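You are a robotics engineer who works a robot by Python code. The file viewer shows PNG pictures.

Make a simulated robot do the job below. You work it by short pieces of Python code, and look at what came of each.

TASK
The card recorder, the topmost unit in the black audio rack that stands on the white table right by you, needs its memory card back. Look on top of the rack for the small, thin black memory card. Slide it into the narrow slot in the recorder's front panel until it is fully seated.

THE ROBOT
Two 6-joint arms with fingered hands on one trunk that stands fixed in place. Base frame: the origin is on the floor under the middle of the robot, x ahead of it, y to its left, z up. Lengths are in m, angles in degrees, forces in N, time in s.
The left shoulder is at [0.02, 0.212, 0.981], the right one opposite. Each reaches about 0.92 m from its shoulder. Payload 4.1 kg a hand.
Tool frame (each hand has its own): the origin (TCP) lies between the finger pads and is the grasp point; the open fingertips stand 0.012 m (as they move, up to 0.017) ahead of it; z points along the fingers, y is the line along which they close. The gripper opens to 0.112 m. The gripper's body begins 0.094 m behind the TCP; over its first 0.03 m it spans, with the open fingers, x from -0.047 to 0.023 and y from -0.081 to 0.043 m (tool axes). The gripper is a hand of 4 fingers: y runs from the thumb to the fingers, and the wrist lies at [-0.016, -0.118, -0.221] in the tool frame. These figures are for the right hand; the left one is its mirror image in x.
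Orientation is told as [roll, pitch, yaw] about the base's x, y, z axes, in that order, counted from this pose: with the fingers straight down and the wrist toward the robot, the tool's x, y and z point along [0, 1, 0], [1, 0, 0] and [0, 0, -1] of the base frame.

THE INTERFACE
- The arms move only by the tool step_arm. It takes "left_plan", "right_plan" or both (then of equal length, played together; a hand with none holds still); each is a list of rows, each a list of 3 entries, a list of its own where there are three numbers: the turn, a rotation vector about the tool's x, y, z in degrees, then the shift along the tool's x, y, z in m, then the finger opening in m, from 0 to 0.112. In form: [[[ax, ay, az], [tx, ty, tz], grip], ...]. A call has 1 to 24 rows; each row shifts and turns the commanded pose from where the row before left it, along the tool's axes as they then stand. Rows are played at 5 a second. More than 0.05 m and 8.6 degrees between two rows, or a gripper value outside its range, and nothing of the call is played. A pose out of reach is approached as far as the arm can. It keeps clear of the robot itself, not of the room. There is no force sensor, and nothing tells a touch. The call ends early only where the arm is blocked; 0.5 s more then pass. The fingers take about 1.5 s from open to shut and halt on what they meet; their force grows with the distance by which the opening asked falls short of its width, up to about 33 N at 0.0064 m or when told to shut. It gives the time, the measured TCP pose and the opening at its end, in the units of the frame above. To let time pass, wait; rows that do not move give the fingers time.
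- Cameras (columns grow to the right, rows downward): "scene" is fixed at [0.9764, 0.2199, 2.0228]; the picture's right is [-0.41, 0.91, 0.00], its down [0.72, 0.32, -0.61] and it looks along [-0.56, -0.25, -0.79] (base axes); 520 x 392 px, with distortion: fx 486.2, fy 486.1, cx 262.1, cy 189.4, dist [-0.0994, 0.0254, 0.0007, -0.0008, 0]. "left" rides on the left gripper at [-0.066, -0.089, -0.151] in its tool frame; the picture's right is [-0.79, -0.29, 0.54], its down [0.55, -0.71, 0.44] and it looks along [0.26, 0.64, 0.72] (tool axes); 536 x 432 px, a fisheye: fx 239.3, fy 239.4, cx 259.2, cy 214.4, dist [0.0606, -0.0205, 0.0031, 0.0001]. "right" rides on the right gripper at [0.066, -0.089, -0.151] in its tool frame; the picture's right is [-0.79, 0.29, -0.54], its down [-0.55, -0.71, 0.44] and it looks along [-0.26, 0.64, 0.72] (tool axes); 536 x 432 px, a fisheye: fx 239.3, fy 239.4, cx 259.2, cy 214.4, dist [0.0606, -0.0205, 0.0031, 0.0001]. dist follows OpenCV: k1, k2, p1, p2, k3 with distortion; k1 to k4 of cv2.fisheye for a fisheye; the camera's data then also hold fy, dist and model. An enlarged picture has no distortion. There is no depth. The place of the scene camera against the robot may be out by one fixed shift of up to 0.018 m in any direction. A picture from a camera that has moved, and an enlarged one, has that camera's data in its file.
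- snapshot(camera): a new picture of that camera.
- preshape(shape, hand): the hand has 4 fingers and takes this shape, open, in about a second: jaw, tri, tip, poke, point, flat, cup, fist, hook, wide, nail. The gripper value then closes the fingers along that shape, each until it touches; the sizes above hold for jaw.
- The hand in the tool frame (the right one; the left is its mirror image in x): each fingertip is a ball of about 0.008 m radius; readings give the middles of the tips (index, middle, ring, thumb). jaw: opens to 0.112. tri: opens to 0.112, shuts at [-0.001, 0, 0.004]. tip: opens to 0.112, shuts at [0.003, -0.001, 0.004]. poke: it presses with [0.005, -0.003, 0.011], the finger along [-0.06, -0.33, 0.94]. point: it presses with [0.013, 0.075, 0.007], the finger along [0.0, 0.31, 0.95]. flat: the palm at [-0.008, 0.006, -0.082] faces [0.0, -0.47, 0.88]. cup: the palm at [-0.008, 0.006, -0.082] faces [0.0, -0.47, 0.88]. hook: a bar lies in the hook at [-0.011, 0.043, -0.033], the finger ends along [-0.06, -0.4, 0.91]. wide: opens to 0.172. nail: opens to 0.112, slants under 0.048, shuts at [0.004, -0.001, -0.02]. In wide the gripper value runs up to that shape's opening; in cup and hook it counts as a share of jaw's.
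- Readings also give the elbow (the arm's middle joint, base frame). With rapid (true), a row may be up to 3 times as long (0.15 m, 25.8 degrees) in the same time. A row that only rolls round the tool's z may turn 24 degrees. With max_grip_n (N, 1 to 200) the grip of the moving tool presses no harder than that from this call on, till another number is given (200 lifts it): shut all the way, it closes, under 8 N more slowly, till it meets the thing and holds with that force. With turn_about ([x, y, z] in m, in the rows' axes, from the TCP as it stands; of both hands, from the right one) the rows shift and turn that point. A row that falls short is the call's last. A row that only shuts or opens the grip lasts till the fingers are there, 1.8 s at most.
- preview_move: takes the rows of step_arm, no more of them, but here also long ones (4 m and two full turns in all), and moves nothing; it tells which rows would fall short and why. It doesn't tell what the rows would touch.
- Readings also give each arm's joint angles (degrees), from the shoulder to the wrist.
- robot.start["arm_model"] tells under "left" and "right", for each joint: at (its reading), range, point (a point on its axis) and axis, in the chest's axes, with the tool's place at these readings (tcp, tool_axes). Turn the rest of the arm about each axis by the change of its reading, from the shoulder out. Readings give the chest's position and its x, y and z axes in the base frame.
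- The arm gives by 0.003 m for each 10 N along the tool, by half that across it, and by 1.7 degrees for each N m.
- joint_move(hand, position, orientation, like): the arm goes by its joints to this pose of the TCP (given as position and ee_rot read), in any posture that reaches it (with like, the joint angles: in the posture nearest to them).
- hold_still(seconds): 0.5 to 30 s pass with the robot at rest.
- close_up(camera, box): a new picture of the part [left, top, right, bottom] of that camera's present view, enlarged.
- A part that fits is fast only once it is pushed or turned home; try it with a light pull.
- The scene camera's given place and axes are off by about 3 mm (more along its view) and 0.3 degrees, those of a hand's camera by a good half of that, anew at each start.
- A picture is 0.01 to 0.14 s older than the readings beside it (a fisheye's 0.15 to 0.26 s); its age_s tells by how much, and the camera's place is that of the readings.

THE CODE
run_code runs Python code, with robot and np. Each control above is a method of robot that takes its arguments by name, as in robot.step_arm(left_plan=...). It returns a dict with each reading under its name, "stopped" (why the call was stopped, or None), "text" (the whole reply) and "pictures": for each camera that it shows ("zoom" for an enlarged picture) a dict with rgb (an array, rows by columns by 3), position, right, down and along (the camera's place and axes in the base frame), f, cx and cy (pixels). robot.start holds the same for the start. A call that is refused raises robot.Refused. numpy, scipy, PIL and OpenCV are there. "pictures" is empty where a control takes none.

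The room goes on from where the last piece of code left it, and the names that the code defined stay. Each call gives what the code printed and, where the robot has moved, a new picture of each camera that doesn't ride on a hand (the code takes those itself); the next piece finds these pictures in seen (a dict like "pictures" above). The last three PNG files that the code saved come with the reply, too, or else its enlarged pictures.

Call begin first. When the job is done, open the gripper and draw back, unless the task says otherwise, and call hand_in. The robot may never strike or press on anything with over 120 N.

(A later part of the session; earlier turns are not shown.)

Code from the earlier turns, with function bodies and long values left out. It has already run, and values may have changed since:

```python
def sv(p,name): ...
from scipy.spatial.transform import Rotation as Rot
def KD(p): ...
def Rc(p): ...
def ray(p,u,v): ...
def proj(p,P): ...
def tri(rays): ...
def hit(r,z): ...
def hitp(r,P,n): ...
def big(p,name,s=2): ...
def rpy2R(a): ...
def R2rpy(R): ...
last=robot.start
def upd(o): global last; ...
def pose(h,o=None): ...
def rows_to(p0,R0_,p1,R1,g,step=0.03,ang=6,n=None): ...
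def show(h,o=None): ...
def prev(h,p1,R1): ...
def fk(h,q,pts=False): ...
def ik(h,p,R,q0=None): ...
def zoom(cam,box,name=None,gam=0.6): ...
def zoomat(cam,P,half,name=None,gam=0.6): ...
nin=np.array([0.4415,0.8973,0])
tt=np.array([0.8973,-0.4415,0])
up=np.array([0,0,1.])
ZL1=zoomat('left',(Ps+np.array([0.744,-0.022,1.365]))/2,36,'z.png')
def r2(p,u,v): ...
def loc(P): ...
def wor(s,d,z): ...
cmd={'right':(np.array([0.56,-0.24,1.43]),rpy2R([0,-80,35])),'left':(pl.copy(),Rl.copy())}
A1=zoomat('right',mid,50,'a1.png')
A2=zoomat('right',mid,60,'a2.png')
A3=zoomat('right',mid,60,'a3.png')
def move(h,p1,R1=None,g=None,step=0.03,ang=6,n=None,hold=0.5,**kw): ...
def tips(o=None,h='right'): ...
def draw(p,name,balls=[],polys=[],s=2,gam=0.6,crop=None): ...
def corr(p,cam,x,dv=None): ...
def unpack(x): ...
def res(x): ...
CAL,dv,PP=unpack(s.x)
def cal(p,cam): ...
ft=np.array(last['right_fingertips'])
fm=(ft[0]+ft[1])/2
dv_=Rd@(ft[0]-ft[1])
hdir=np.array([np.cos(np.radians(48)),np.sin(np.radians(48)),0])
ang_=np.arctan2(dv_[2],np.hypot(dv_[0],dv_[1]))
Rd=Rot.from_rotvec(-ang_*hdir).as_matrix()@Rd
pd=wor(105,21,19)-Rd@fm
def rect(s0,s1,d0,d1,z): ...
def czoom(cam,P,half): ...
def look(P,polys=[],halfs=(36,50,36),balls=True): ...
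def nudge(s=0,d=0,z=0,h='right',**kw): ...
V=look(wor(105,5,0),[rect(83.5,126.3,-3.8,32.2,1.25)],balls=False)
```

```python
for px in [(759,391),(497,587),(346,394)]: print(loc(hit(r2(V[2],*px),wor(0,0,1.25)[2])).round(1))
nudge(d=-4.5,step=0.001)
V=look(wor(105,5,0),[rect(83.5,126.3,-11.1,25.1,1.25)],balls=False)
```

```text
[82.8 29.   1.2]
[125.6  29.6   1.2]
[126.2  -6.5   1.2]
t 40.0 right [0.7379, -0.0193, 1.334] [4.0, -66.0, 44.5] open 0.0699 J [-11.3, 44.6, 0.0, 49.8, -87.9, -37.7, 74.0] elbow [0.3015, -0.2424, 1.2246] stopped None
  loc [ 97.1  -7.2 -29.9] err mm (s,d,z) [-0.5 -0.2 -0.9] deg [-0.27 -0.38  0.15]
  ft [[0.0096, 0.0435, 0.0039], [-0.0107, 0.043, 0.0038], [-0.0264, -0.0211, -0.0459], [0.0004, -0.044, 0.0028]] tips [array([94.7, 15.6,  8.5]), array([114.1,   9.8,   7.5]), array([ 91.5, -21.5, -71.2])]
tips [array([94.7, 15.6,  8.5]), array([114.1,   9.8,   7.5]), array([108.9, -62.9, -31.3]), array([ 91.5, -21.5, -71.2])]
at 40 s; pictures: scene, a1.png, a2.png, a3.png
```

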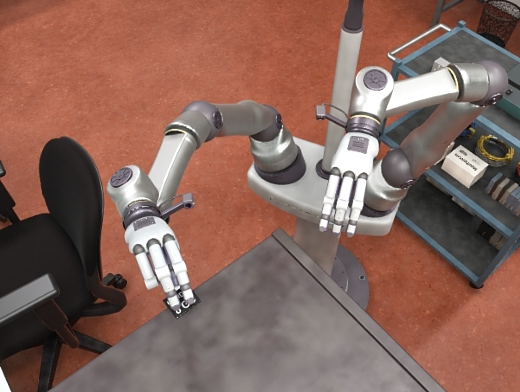

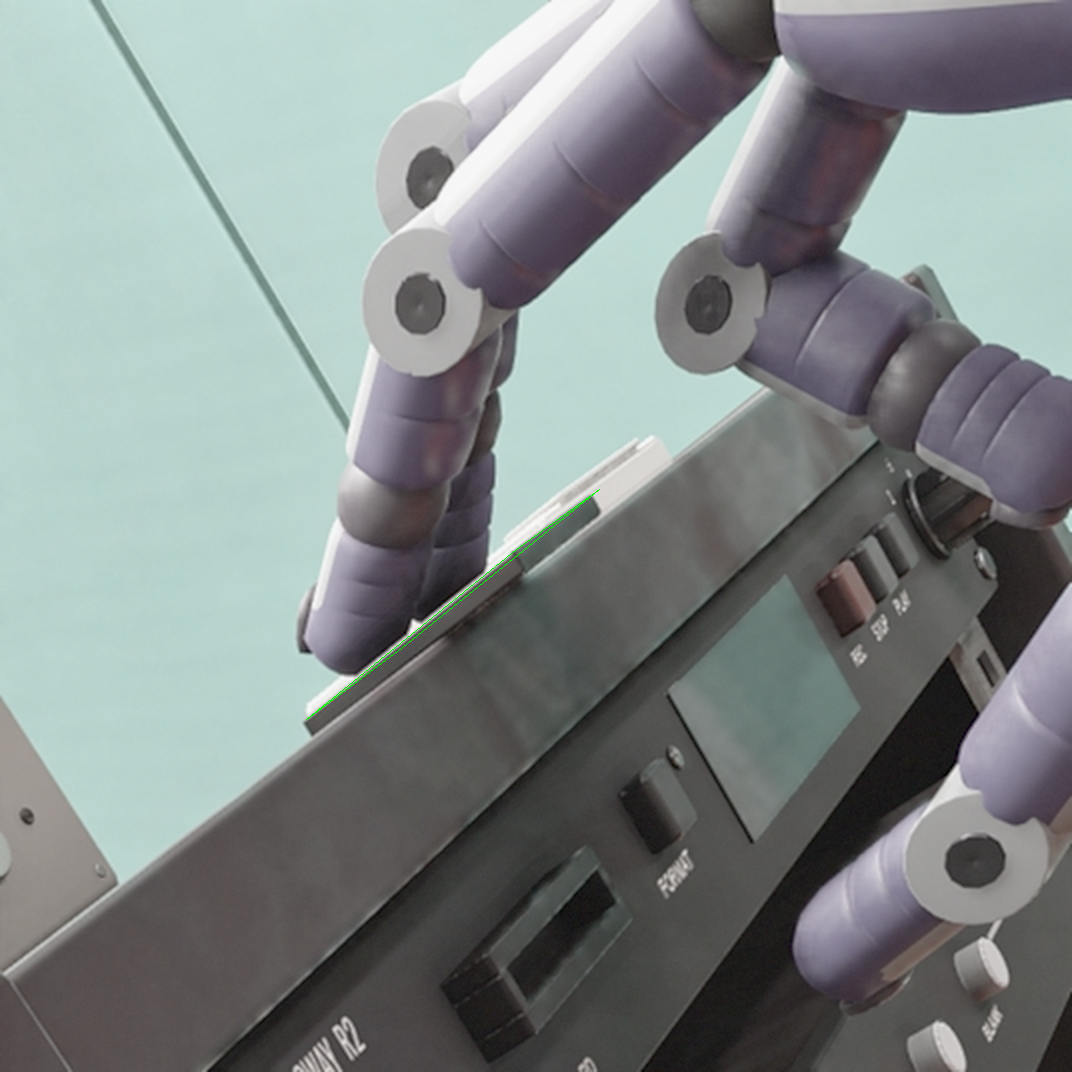

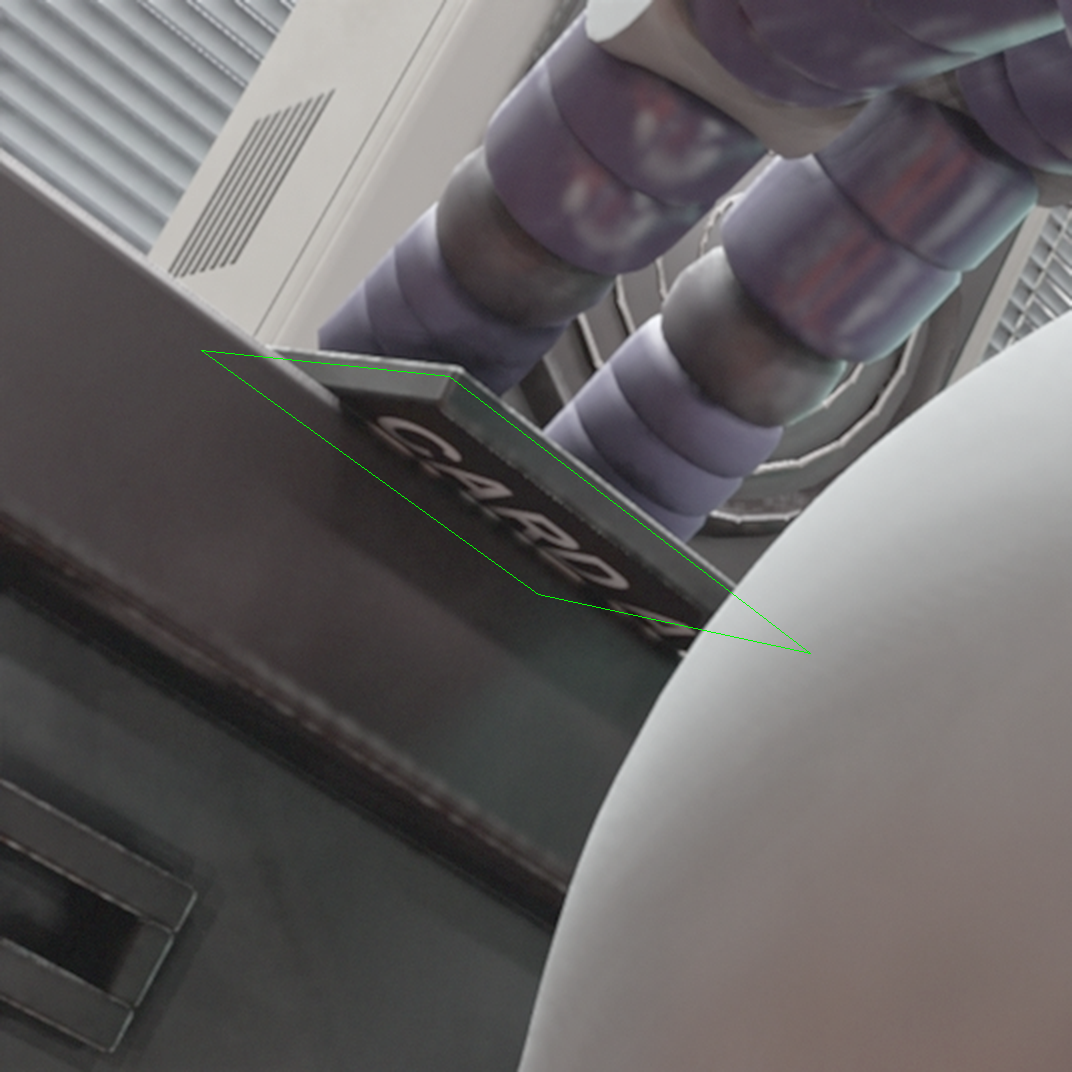

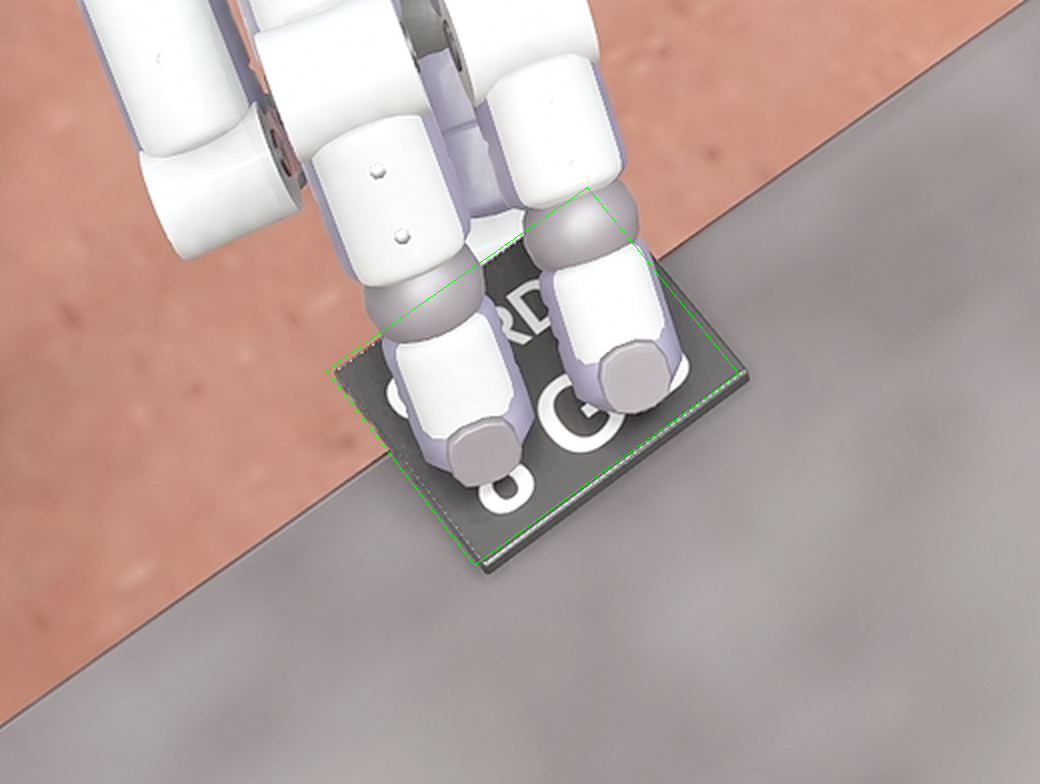

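```python
nudge(d=-1.5,step=0.001)
nudge(z=4,step=0.001)
nudge(z=8,step=0.004)
nudge(d=-50,step=0.015)
V=look(wor(105,5,0),[rect(82.5,125.3,-12,24.2,1.25)],balls=False)
```

```text
t 41.2 right [0.7368, -0.0221, 1.3346] [4.0, -65.9, 44.6] open 0.0697 J [-11.2, 44.2, 0.0, 50.3, -87.7, -37.9, 73.7] elbow [0.2977, -0.2419, 1.225] stopped None
  loc [ 97.4 -10.1 -29.3] err mm (s,d,z) [-0.3 -1.7 -0.3] deg [-0.34 -0.31  0.25]
  ft [[0.01, 0.0417, 0.0045], [-0.0107, 0.043, 0.0038], [-0.0264, -0.0211, -0.0459], [0.0004, -0.044, 0.0028]] tips [array([94.4, 12.6,  7.2]), array([114.4,   6.9,   8.1]), array([ 91.7, -24.5, -70.6])]
t 43.0 right [0.7386, -0.0225, 1.3376] [4.2, -65.7, 44.3] open 0.0694 J [-11.2, 44.4, 0.0, 49.4, -88.8, -37.7, 75.2] elbow [0.3019, -0.2428, 1.2245] stopped None
  loc [ 99.2  -9.7 -26.3] err mm (s,d,z) [ 1.5 -1.3 -1.3] deg [-0.42 -0.11  0.14]
  ft [[0.0097, 0.0421, 0.0039], [-0.0108, 0.0424, 0.0043], [-0.0264, -0.0211, -0.0459], [0.0004, -0.044, 0.0028]] tips [array([96.5, 12.7, 10.8]), array([116.4,   7.6,  10.3]), array([ 93.4, -24.2, -67.5])]
t 44.6 right [0.7384, -0.0214, 1.3447] [4.2, -65.7, 44.2] open 0.0699 J [-11.1, 45.7, 0.0, 45.3, -92.4, -37.9, 79.6] elbow [0.3065, -0.2393, 1.221] stopped None
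  loc [ 98.5  -8.8 -19.2] err mm (s,d,z) [ 0.9 -0.4 -2.2] deg [-0.42 -0.1   0.04]
  ft [[0.0097, 0.0421, 0.0039], [-0.0108, 0.0424, 0.0043], [-0.0264, -0.0211, -0.0459], [0.0004, -0.044, 0.0028]] tips [array([95.9, 13.6, 17.9]), array([115.8,   8.5,  17.4]), array([ 92.7, -23.3, -60.4])]
t 46.4 right [0.7167, -0.0659, 1.346] [4.2, -65.7, 44.2] open 0.0699 J [-7.7, 37.9, 0.0, 57.4, -87.4, -41.2, 73.0] elbow [0.277, -0.2731, 1.2477] stopped None
  loc [ 98.7 -58.3 -17.9] err mm (s,d,z) [ 1.   0.1 -0.9] deg [-0.42 -0.1   0.04]
  ft [[0.01, 0.0435, 0.0037], [-0.0108, 0.0424, 0.0043], [-0.0264, -0.0211, -0.0459], [0.0004, -0.044, 0.0028]] tips [array([ 95.9, -35.5,  20.5]), array([115.9, -41. ,  18.7]), array([ 92.9, -72.8, -59.1])]
tips [array([ 95.9, -35.5,  20.5]), array([115.9, -41. ,  18.7]), array([ 110.3, -114.1,  -19.1]), array([ 92.9, -72.8, -59.1])]
at 46 s; pictures: scene, a1.png, a2.png, a3.png
```

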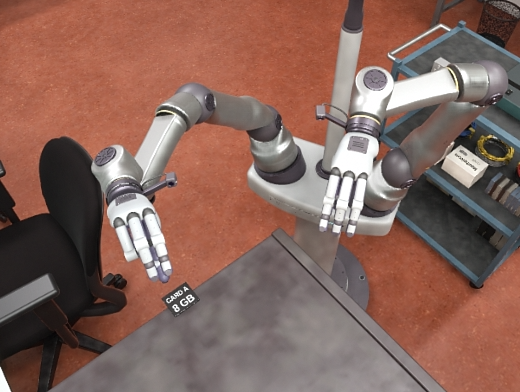

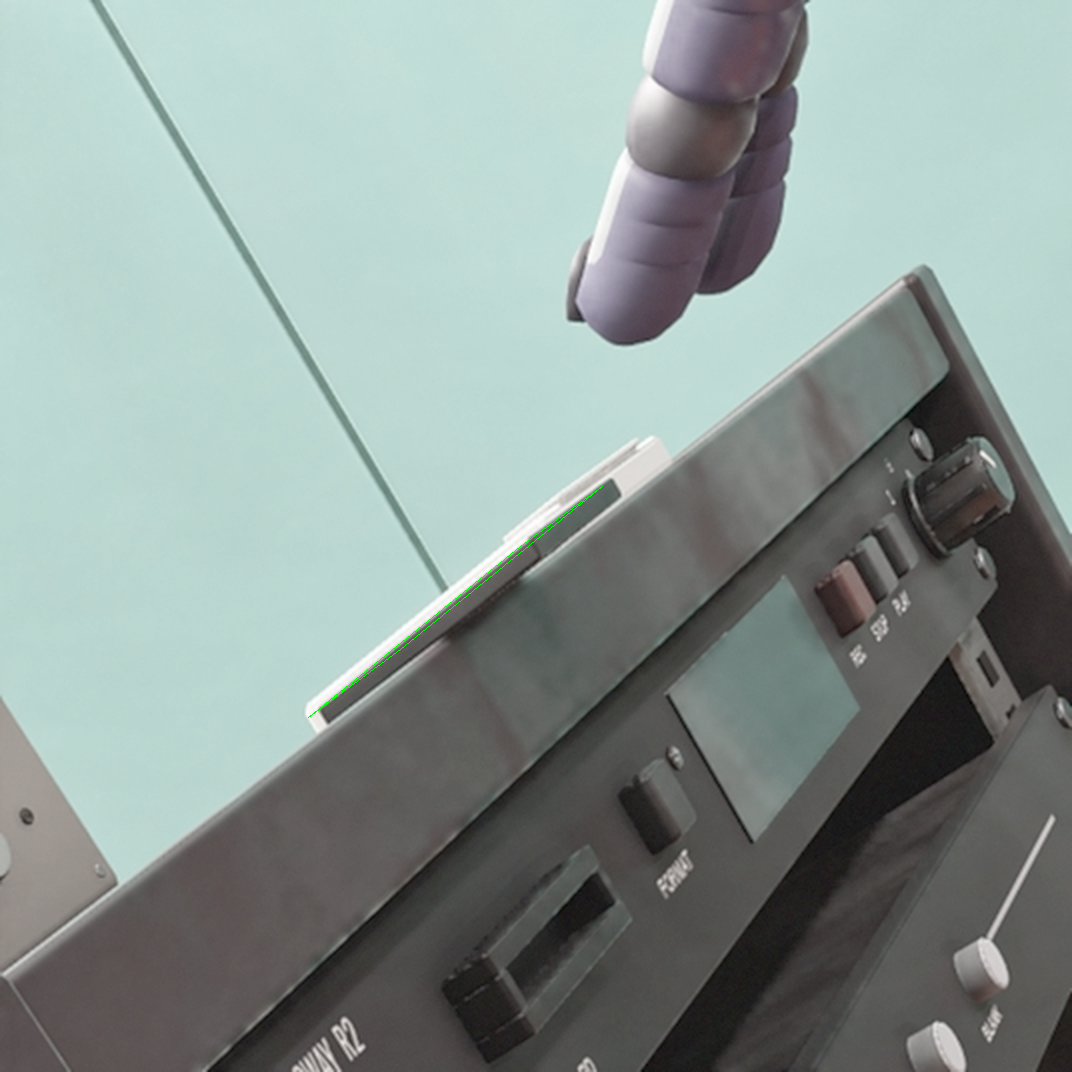

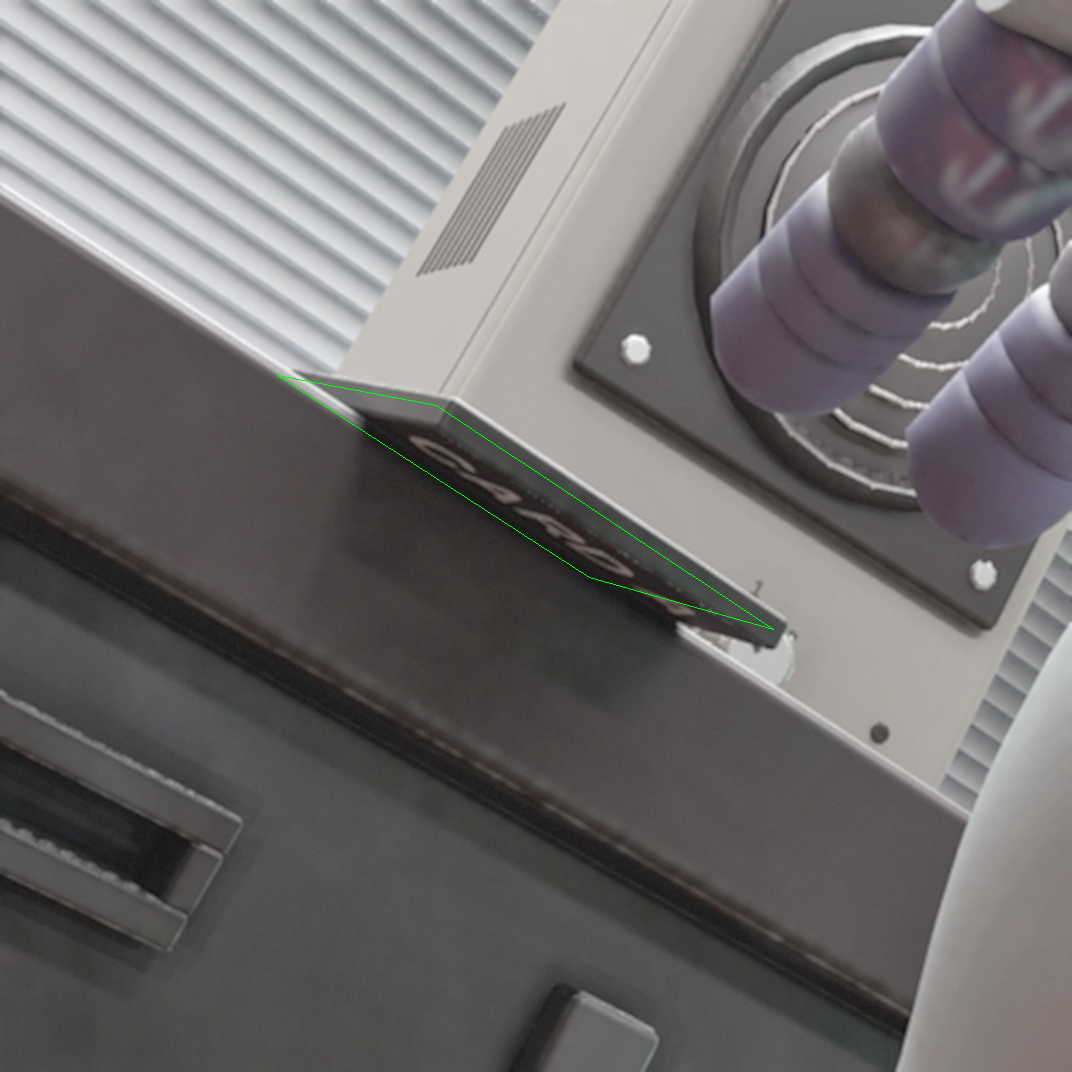

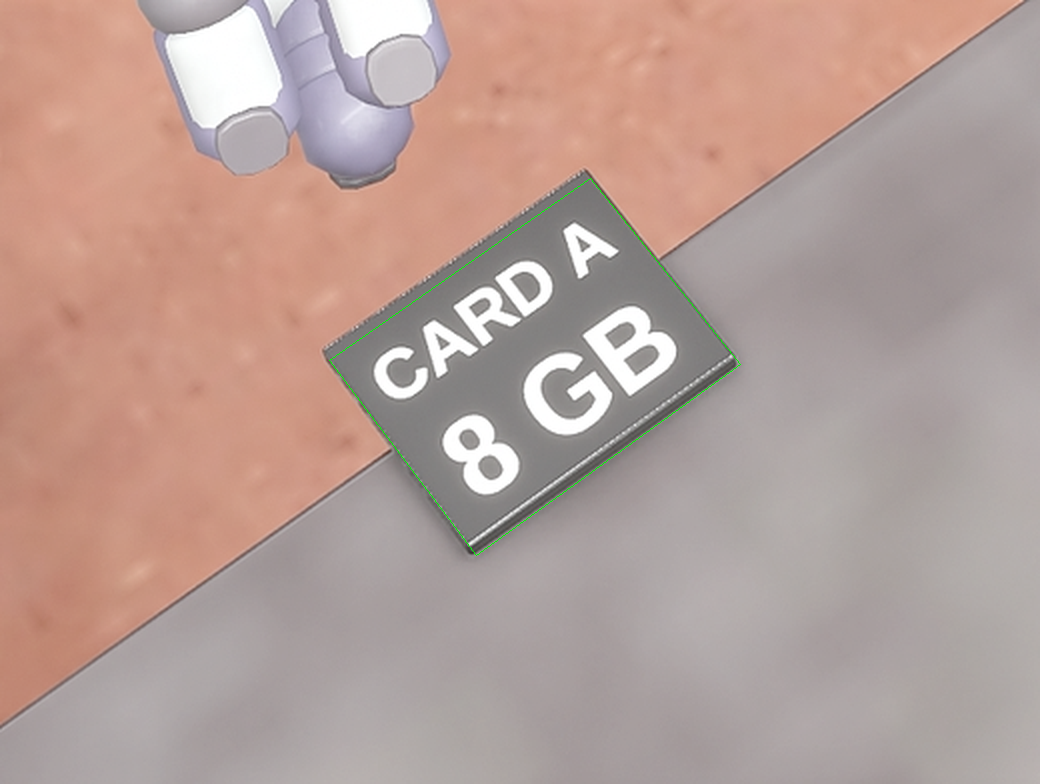

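```python
cardc=[loc(hit(r2(V[2],*px),wor(0,0,1.25)[2])).round(1) for px in [(586,169),(322,350),(469,545),(733,355)]]; print(cardc)
for k,p,pts in [('A1',A1,[(226,548),(533,624),(510,657),(202,588)]),('A2',A2,[(198,495),(522,687),(499,727),(167,536)]),('A3',A3,[(240,455),(515,677),(495,712),(214,489)])]:
    q=corr(p,'right',CAL['right'],dv[k]); print([loc(hitp(r2(q,*a),wor(0,4,0),nin)).round(1) for a in pts])
q=cal(ZL1,'left')
def Rtool(yaw,pitch=-90,roll=0):
    R=rpy2R([0,pitch,yaw]); h=np.array([np.cos(np.radians(yaw)),np.sin(np.radians(yaw)),0])
    return Rot.from_rotvec(np.radians(roll)*h).as_matrix()@R
Rg=Rtool(53,-92)
for yw in [50,53,55]: print(ik('right',wor(104,-10,0),Rtool(yw,-92)))
move('right',wor(97,-45,0),Rg,g=0.016,hold=1.0); print(last['right_fingertips'])
V=look(wor(105,-20,0),[rect(82.7,125.5,-13.6,22.6,1.25)])
```

```text
[array([ 82.1, -13.6,   1.2]), array([125.2, -14. ,   1.2]), array([125.2,  22.3,   1.2]), array([82.5, 22.4,  1.2])]
[array([ 44.4,   4. , -42. ]), array([ 90.5,   4. , -42.2]), array([ 90.4,   4. , -47.7]), array([ 44.9,   4. , -47.9])]
[array([ 44.8,   4. , -42.3]), array([ 90.6,   4. , -42.2]), array([ 91.4,   4. , -47.9]), array([ 45.4,   4. , -47.9])]
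[array([ 45.2,   4. , -42.3]), array([ 90.7,   4. , -42.5]), array([ 90.8,   4. , -48.2]), array([ 45.4,   4. , -48. ])]
(array([-13. ,  50.5,   0. ,  50.6, -51.7, -55. ,  42.8]), 0.0)
(array([-11.9,  53.5,   0. ,  44.7, -56. , -55.8,  49.6]), 0.0)
(array([-11.1,  56.1,   0. ,  39.1, -59.2, -56.1,  54.9]), 0.0)
t 48.8 right [0.7222, -0.0537, 1.3612] [-169.7, -88.2, -137.6] open 0.0158 J [-9.7, 46.2, 0.0, 57.5, -54.7, -60.7, 45.5] elbow [0.3082, -0.2467, 1.2163] stopped None
  loc [ 98.2 -44.9  -2.7] err mm (s,d,z) [ 1.2  0.1 -2.7] deg [-0.38 -0.12 -0.31]
[[0.0063, 0.0152, 0.004], [-0.0116, 0.0159, 0.0038], [-0.0263, -0.0215, -0.0449], [0.0001, -0.0163, 0.0033]]
tips [array([ 92.7, -40.3,  12.6]), array([110.2, -43.9,  13.4]), array([115.7, -93.4, -25.4]), array([ 99. , -41.2, -18.9])]
at 49 s; pictures: scene, a1.png, a2.png, a3.png
```

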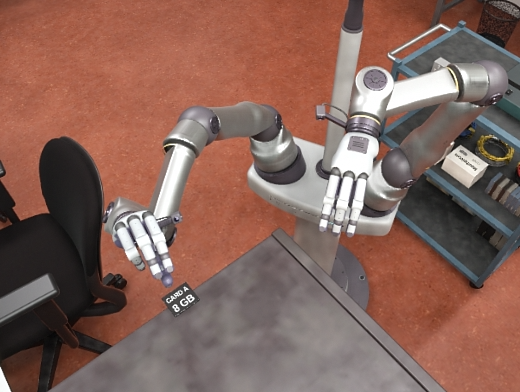

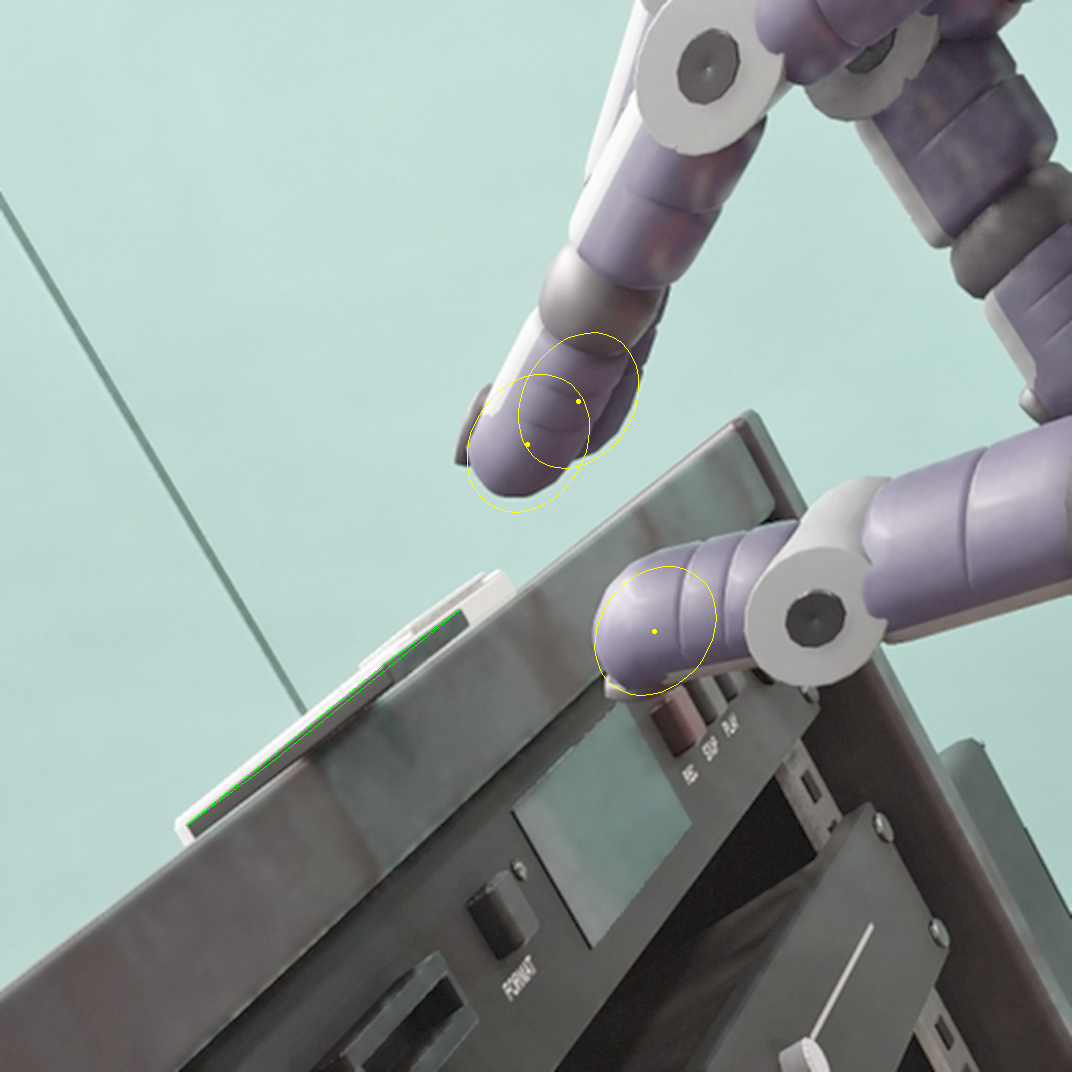

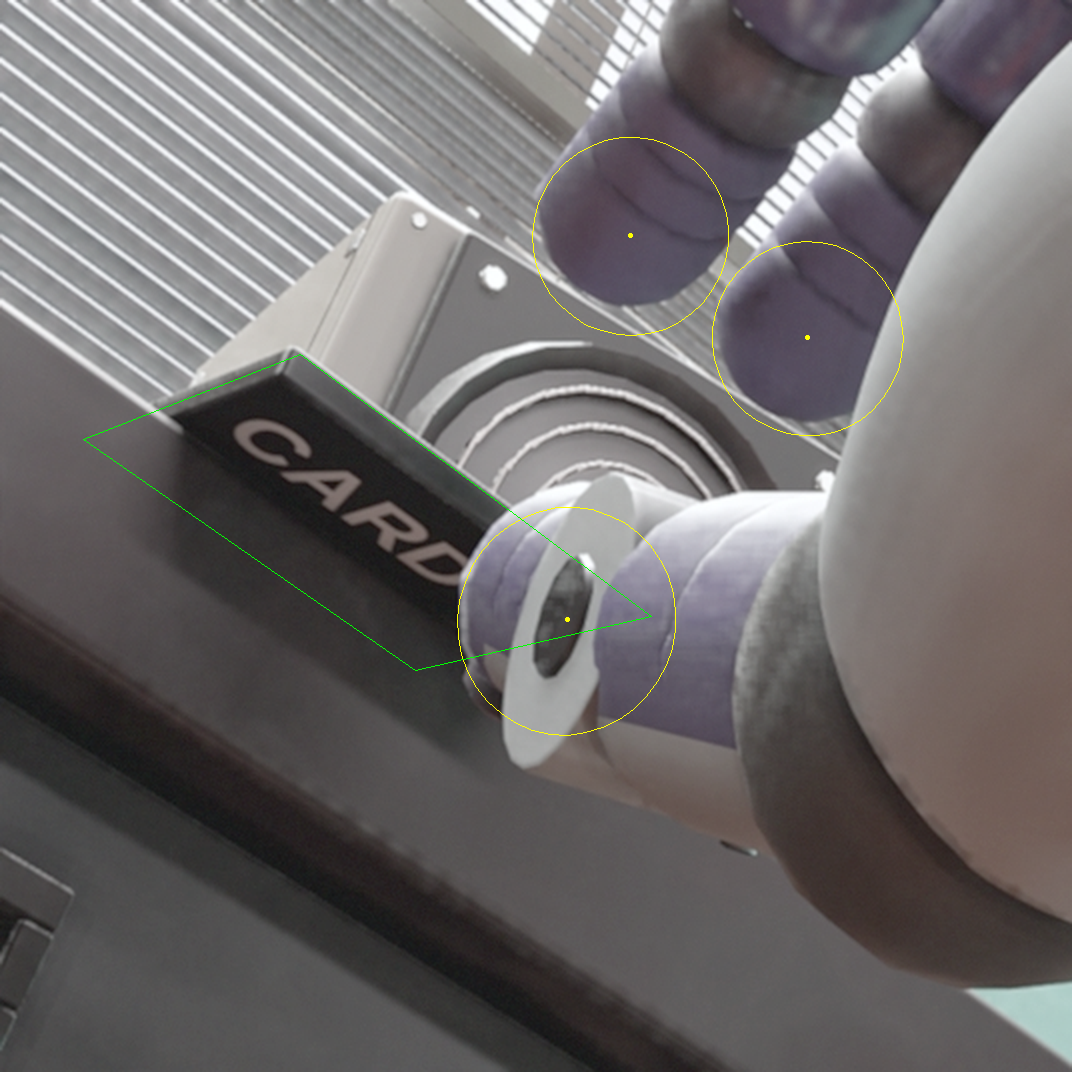

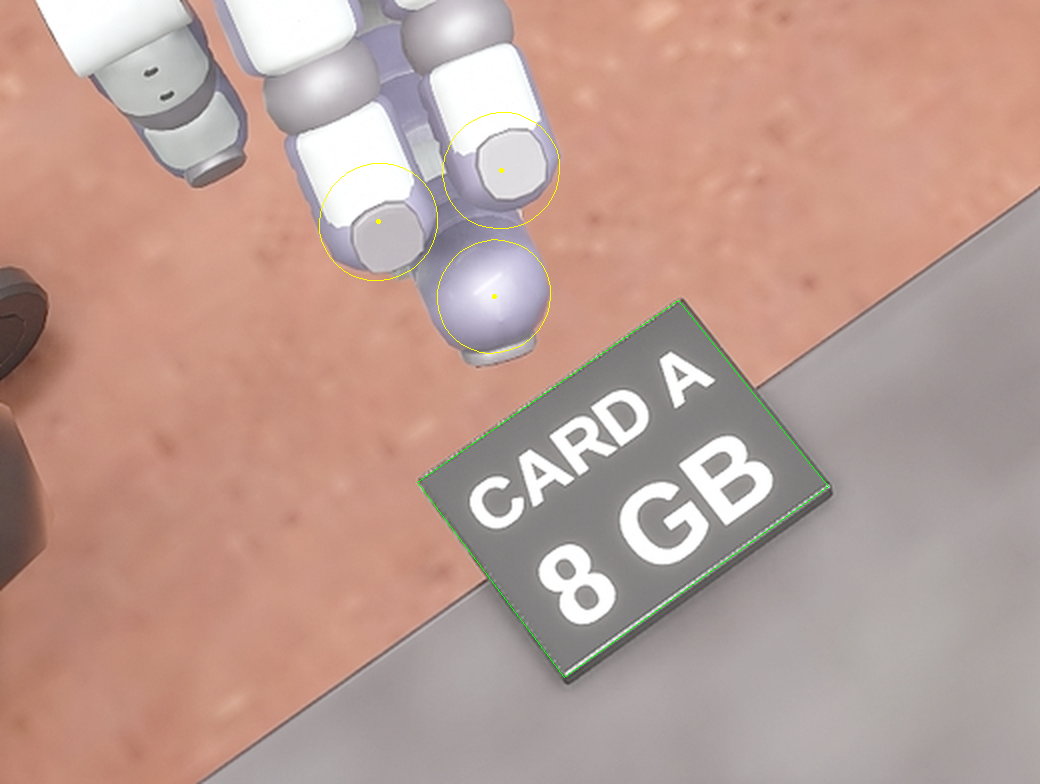

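```python
nudge(s=4,d=20,z=2,step=0.006)
nudge(d=11.5,step=0.003)
V=look(wor(105,-10,0),[rect(82.3,125.2,-13.8,22.4,1.25)],halfs=(30,50,30))
```

```text
t 50.5 right [0.7338, -0.037, 1.3656] [-169.5, -88.2, -137.6] open 0.0152 J [-11.0, 49.9, 0.0, 50.8, -55.4, -57.9, 47.5] elbow [0.3222, -0.2295, 1.2004] stopped None
  loc [101.3 -24.8   1.7] err mm (s,d,z) [ 0.3  0.2 -0.3] deg [-0.38 -0.12 -0.11]
  ft [[0.0063, 0.0152, 0.004], [-0.0116, 0.0159, 0.0038], [-0.0263, -0.0215, -0.0449], [0.0001, -0.0163, 0.0033]] tips [array([ 95.7, -20.2,  17. ]), array([113.2, -23.8,  17.8]), array([102. , -21.1, -14.5])]
t 52.1 right [0.7385, -0.0272, 1.3642] [-169.4, -88.2, -137.7] open 0.0152 J [-11.7, 52.0, 0.0, 47.2, -55.8, -56.5, 48.5] elbow [0.3286, -0.218, 1.1949] stopped None
  loc [101.2 -14.    0.3] err mm (s,d,z) [ 0.2 -0.5 -1.7] deg [-0.38 -0.13 -0.11]
  ft [[0.0063, 0.0152, 0.004], [-0.0116, 0.0159, 0.0038], [-0.0263, -0.0215, -0.0449], [0.0001, -0.0163, 0.0033]] tips [array([95.6, -9.3, 15.6]), array([113.1, -12.9,  16.4]), array([101.9, -10.2, -15.9])]
tips [array([95.6, -9.3, 15.6]), array([113.1, -12.9,  16.4]), array([118.8, -62.4, -22.4]), array([101.9, -10.2, -15.9])]
at 52 s; pictures: scene, a1.png, a2.png, a3.png
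```

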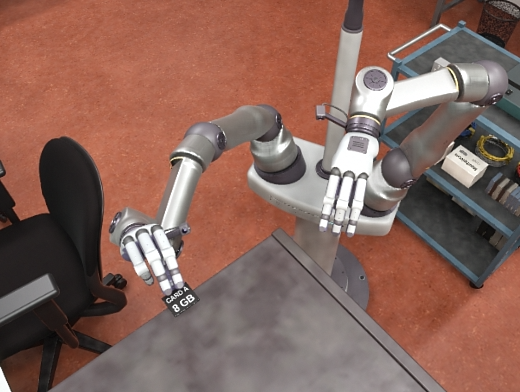

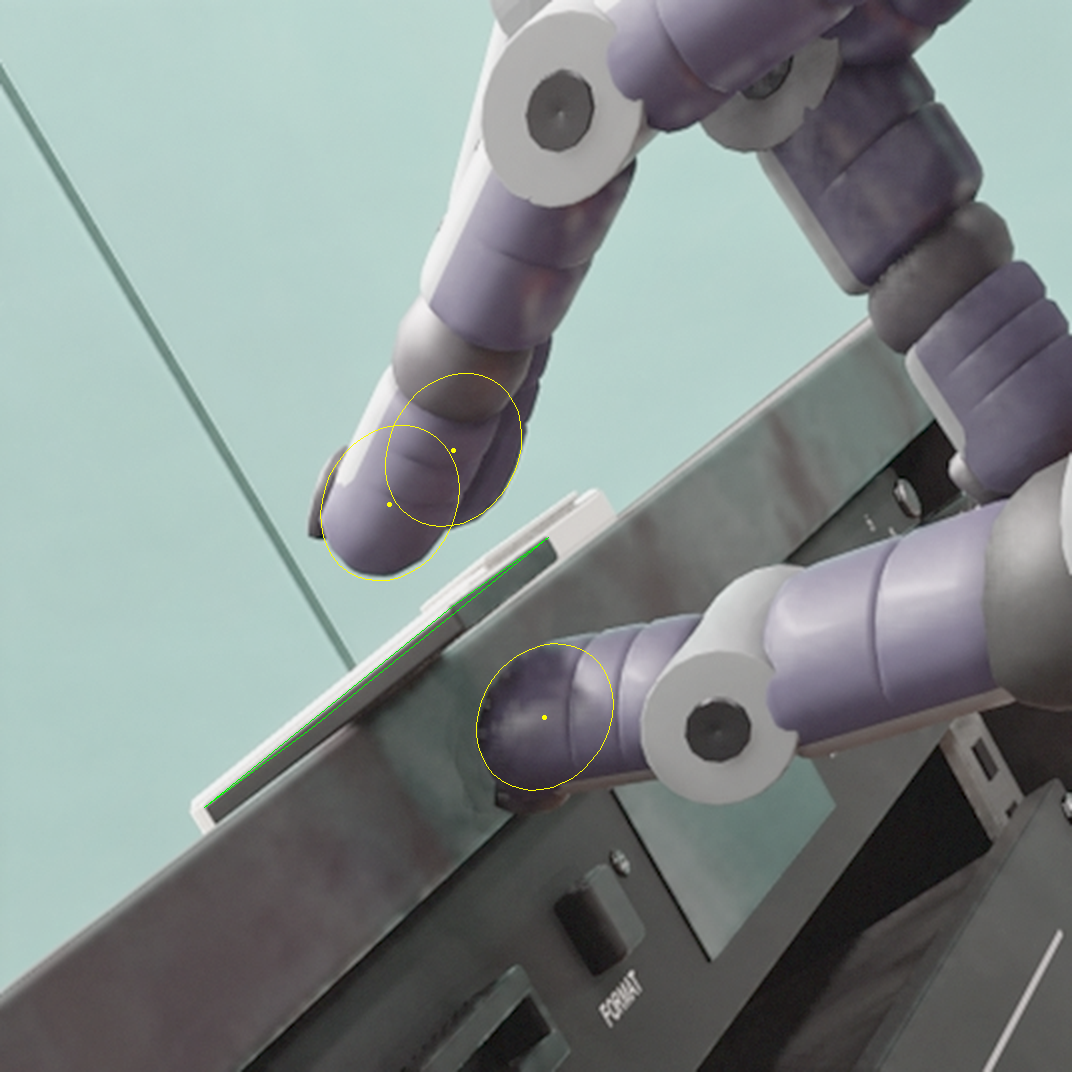

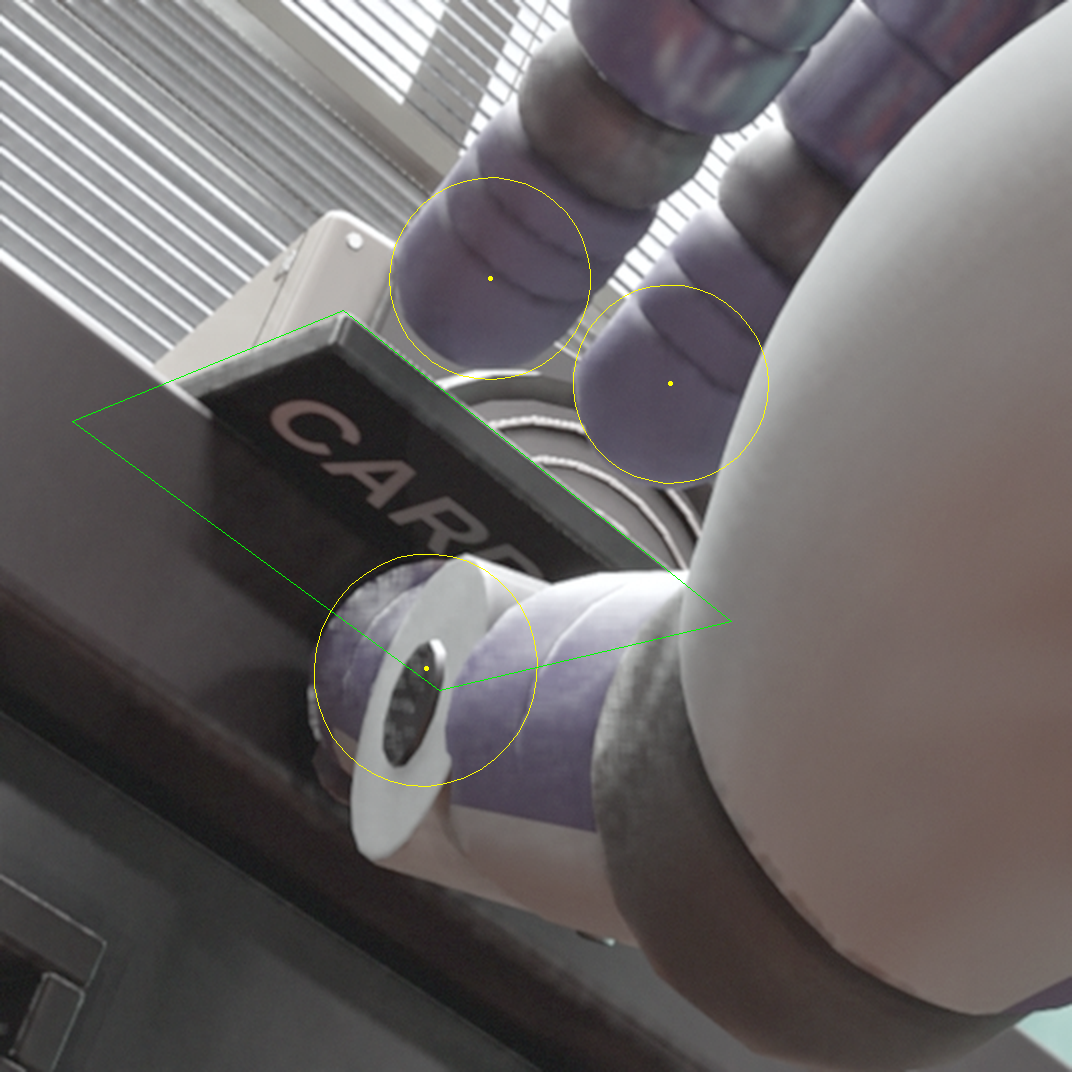

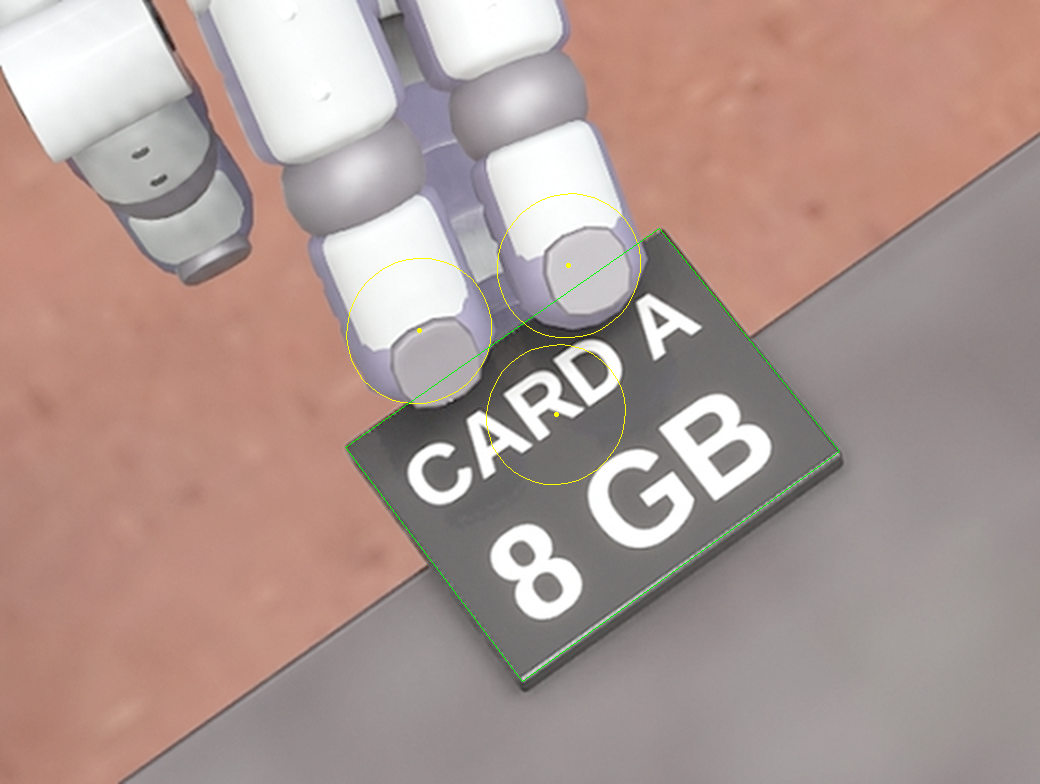

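```python
nudge(s=0.7,d=3.7,step=0.0013)
nudge(g=0.007,hold=1.0)
V=look(wor(105,-10,0),[rect(82.3,125.2,-13.8,22.4,1.25)],halfs=(30,50,30))
```

```text
t 53.7 right [0.7411, -0.0268, 1.3641] [-168.8, -88.4, -138.3] open 0.0161 J [-11.7, 52.8, 0.0, 45.5, -56.3, -56.0, 49.3] elbow [0.3315, -0.2209, 1.1847] stopped None
  loc [103.3 -12.5   0.2] err mm (s,d,z) [ 1.6 -2.7 -1.8] deg [-0.53  0.01 -0.11]
  ft [[0.0063, 0.0152, 0.004], [-0.0116, 0.0159, 0.0038], [-0.0263, -0.0215, -0.0449], [0.0004, -0.0165, 0.0037]] tips [array([97.7, -7.7, 15.5]), array([115.3, -11.3,  16.3]), array([103.8,  -8.3, -16.2])]
t 55.6 right [0.7424, -0.0246, 1.365] [-168.9, -88.1, -138.2] open 0.0054 J [-11.8, 53.0, 0.0, 45.3, -56.3, -55.9, 49.4] elbow [0.3328, -0.2181, 1.1875] stopped None
  loc [103.5  -9.9   1.1] err mm (s,d,z) [ 1.8 -0.1 -0.9] deg [-0.33 -0.21 -0.11]
  ft [[0.0065, 0.0091, 0.0046], [-0.0109, 0.0078, 0.0036], [-0.0275, -0.0229, -0.0536], [-0.0004, -0.0091, 0.0015]] tips [array([97.9, -4.5, 10.3]), array([114.8,  -8.7,   9.1]), array([104.3,  -8.2,  -7.9])]
tips [array([97.9, -4.5, 10.3]), array([114.8,  -8.7,   9.1]), array([120.7, -67. , -23.4]), array([104.3,  -8.2,  -7.9])]
at 56 s; pictures: scene, a1.png, a2.png, a3.png
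```

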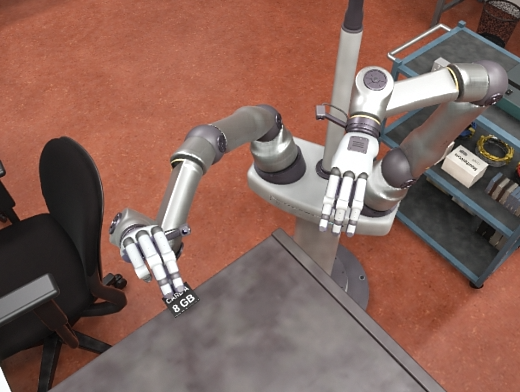

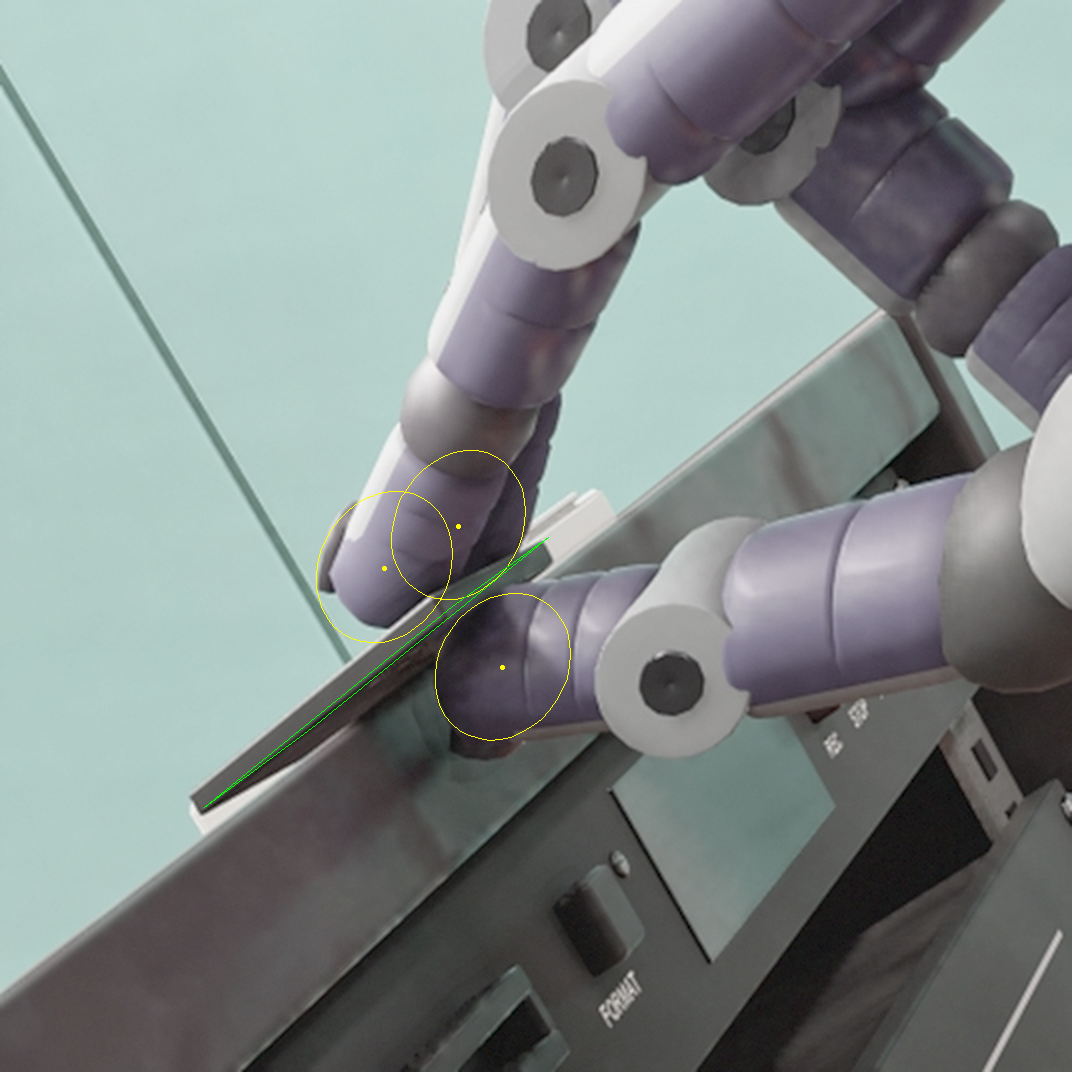

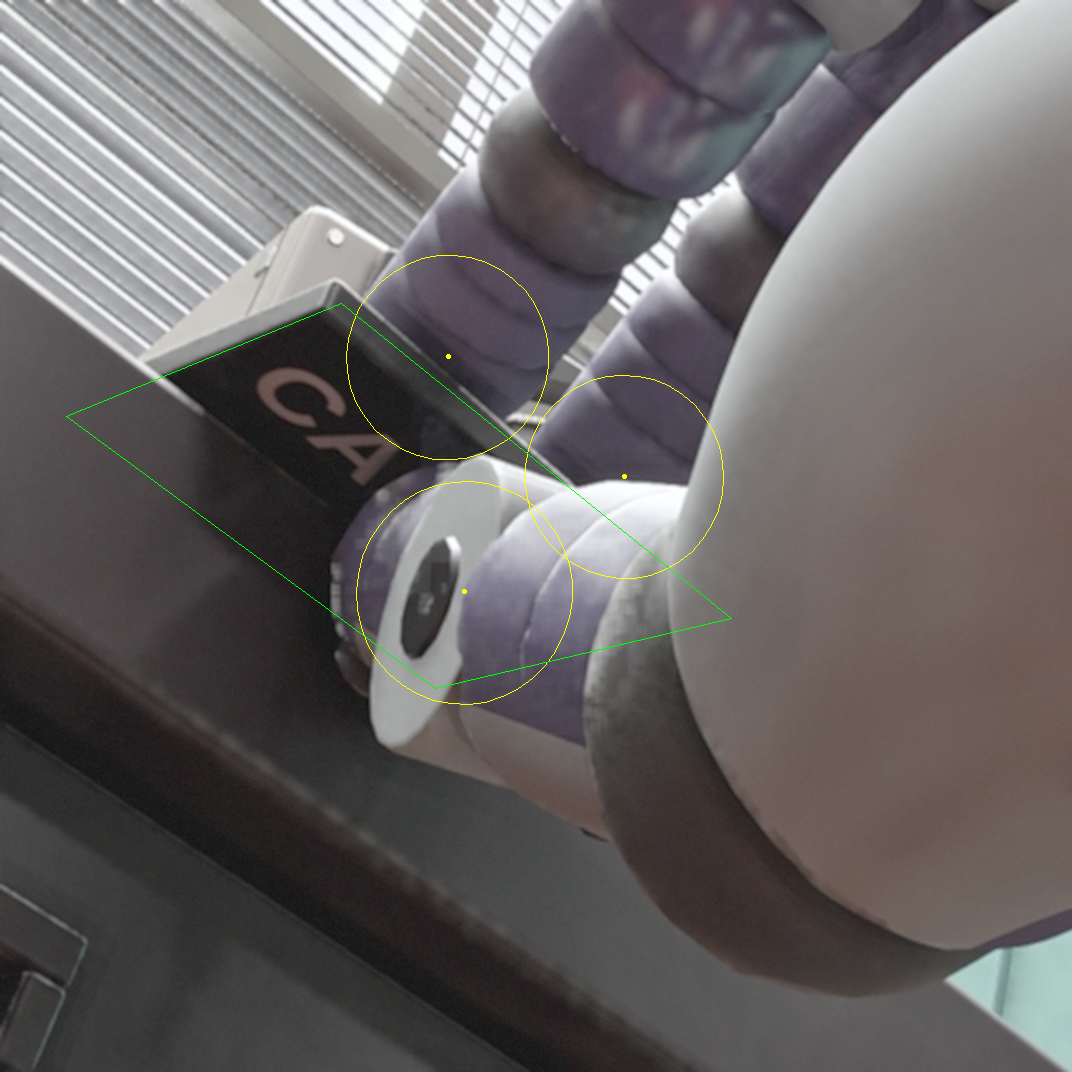

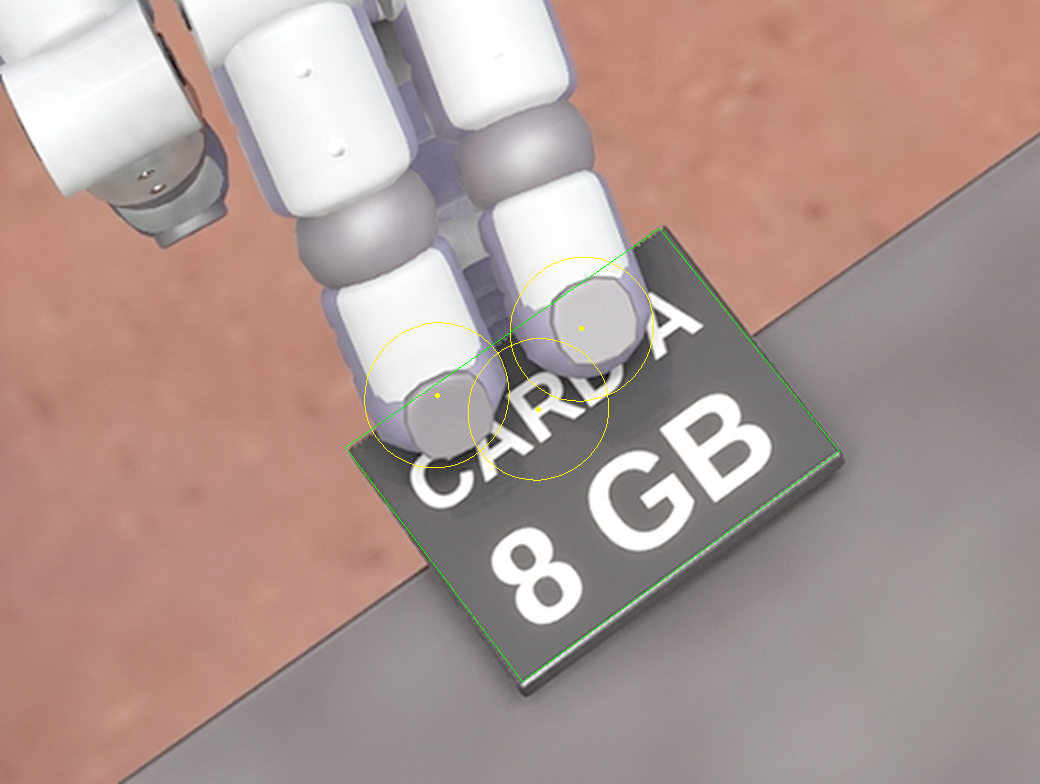

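```python
nudge(g=0.0,hold=1.0,max_grip_n=15)
nudge(z=5,step=0.0015)
V=look(wor(105,0,3),[rect(82.3,125.2,-13.8,22.4,6.25)],halfs=(30,50,30))
```

```text
t 57.5 right [0.7425, -0.0245, 1.365] [-168.1, -88.3, -139.0] open 0.0025 J [-11.8, 53.0, 0.0, 45.2, -56.3, -55.9, 49.4] elbow [0.3312, -0.2166, 1.1868] stopped None
  loc [103.6  -9.8   1.1] err mm (s,d,z) [ 1.9  0.  -0.9] deg [-0.48 -0.08 -0.11]
  ft [[0.0071, 0.0084, 0.0039], [-0.0109, 0.0069, 0.0043], [-0.0282, -0.025, -0.0629], [0.0001, -0.0069, 0.0016]] tips [array([97.2, -4.8,  9.6]), array([115. ,  -7.8,   8.2]), array([103.8,  -8. ,  -5.8])]
t 58.8 right [0.7399, -0.0259, 1.368] [-168.8, -88.4, -138.2] open 0.0025 J [-12.0, 53.0, 0.0, 44.4, -56.7, -55.3, 50.1] elbow [0.3338, -0.2171, 1.1852] stopped None
  loc [101.8 -12.2   4.1] err mm (s,d,z) [ 0.1 -2.4 -2.9] deg [-0.53  0.01 -0.01]
  ft [[0.0071, 0.0084, 0.0039], [-0.011, 0.0062, 0.0034], [-0.0282, -0.025, -0.0629], [-0.0009, -0.0068, 0.0021]] tips [array([95.5, -7.2, 12.6]), array([113.2, -11.1,  10.5]), array([103.2, -10.1,  -2.6])]
tips [array([95.5, -7.2, 12.6]), array([113.2, -11.1,  10.5]), array([118. , -78.6, -22.5]), array([103.2, -10.1,  -2.6])]
at 59 s; pictures: scene, a1.png, a2.png, a3.png
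```

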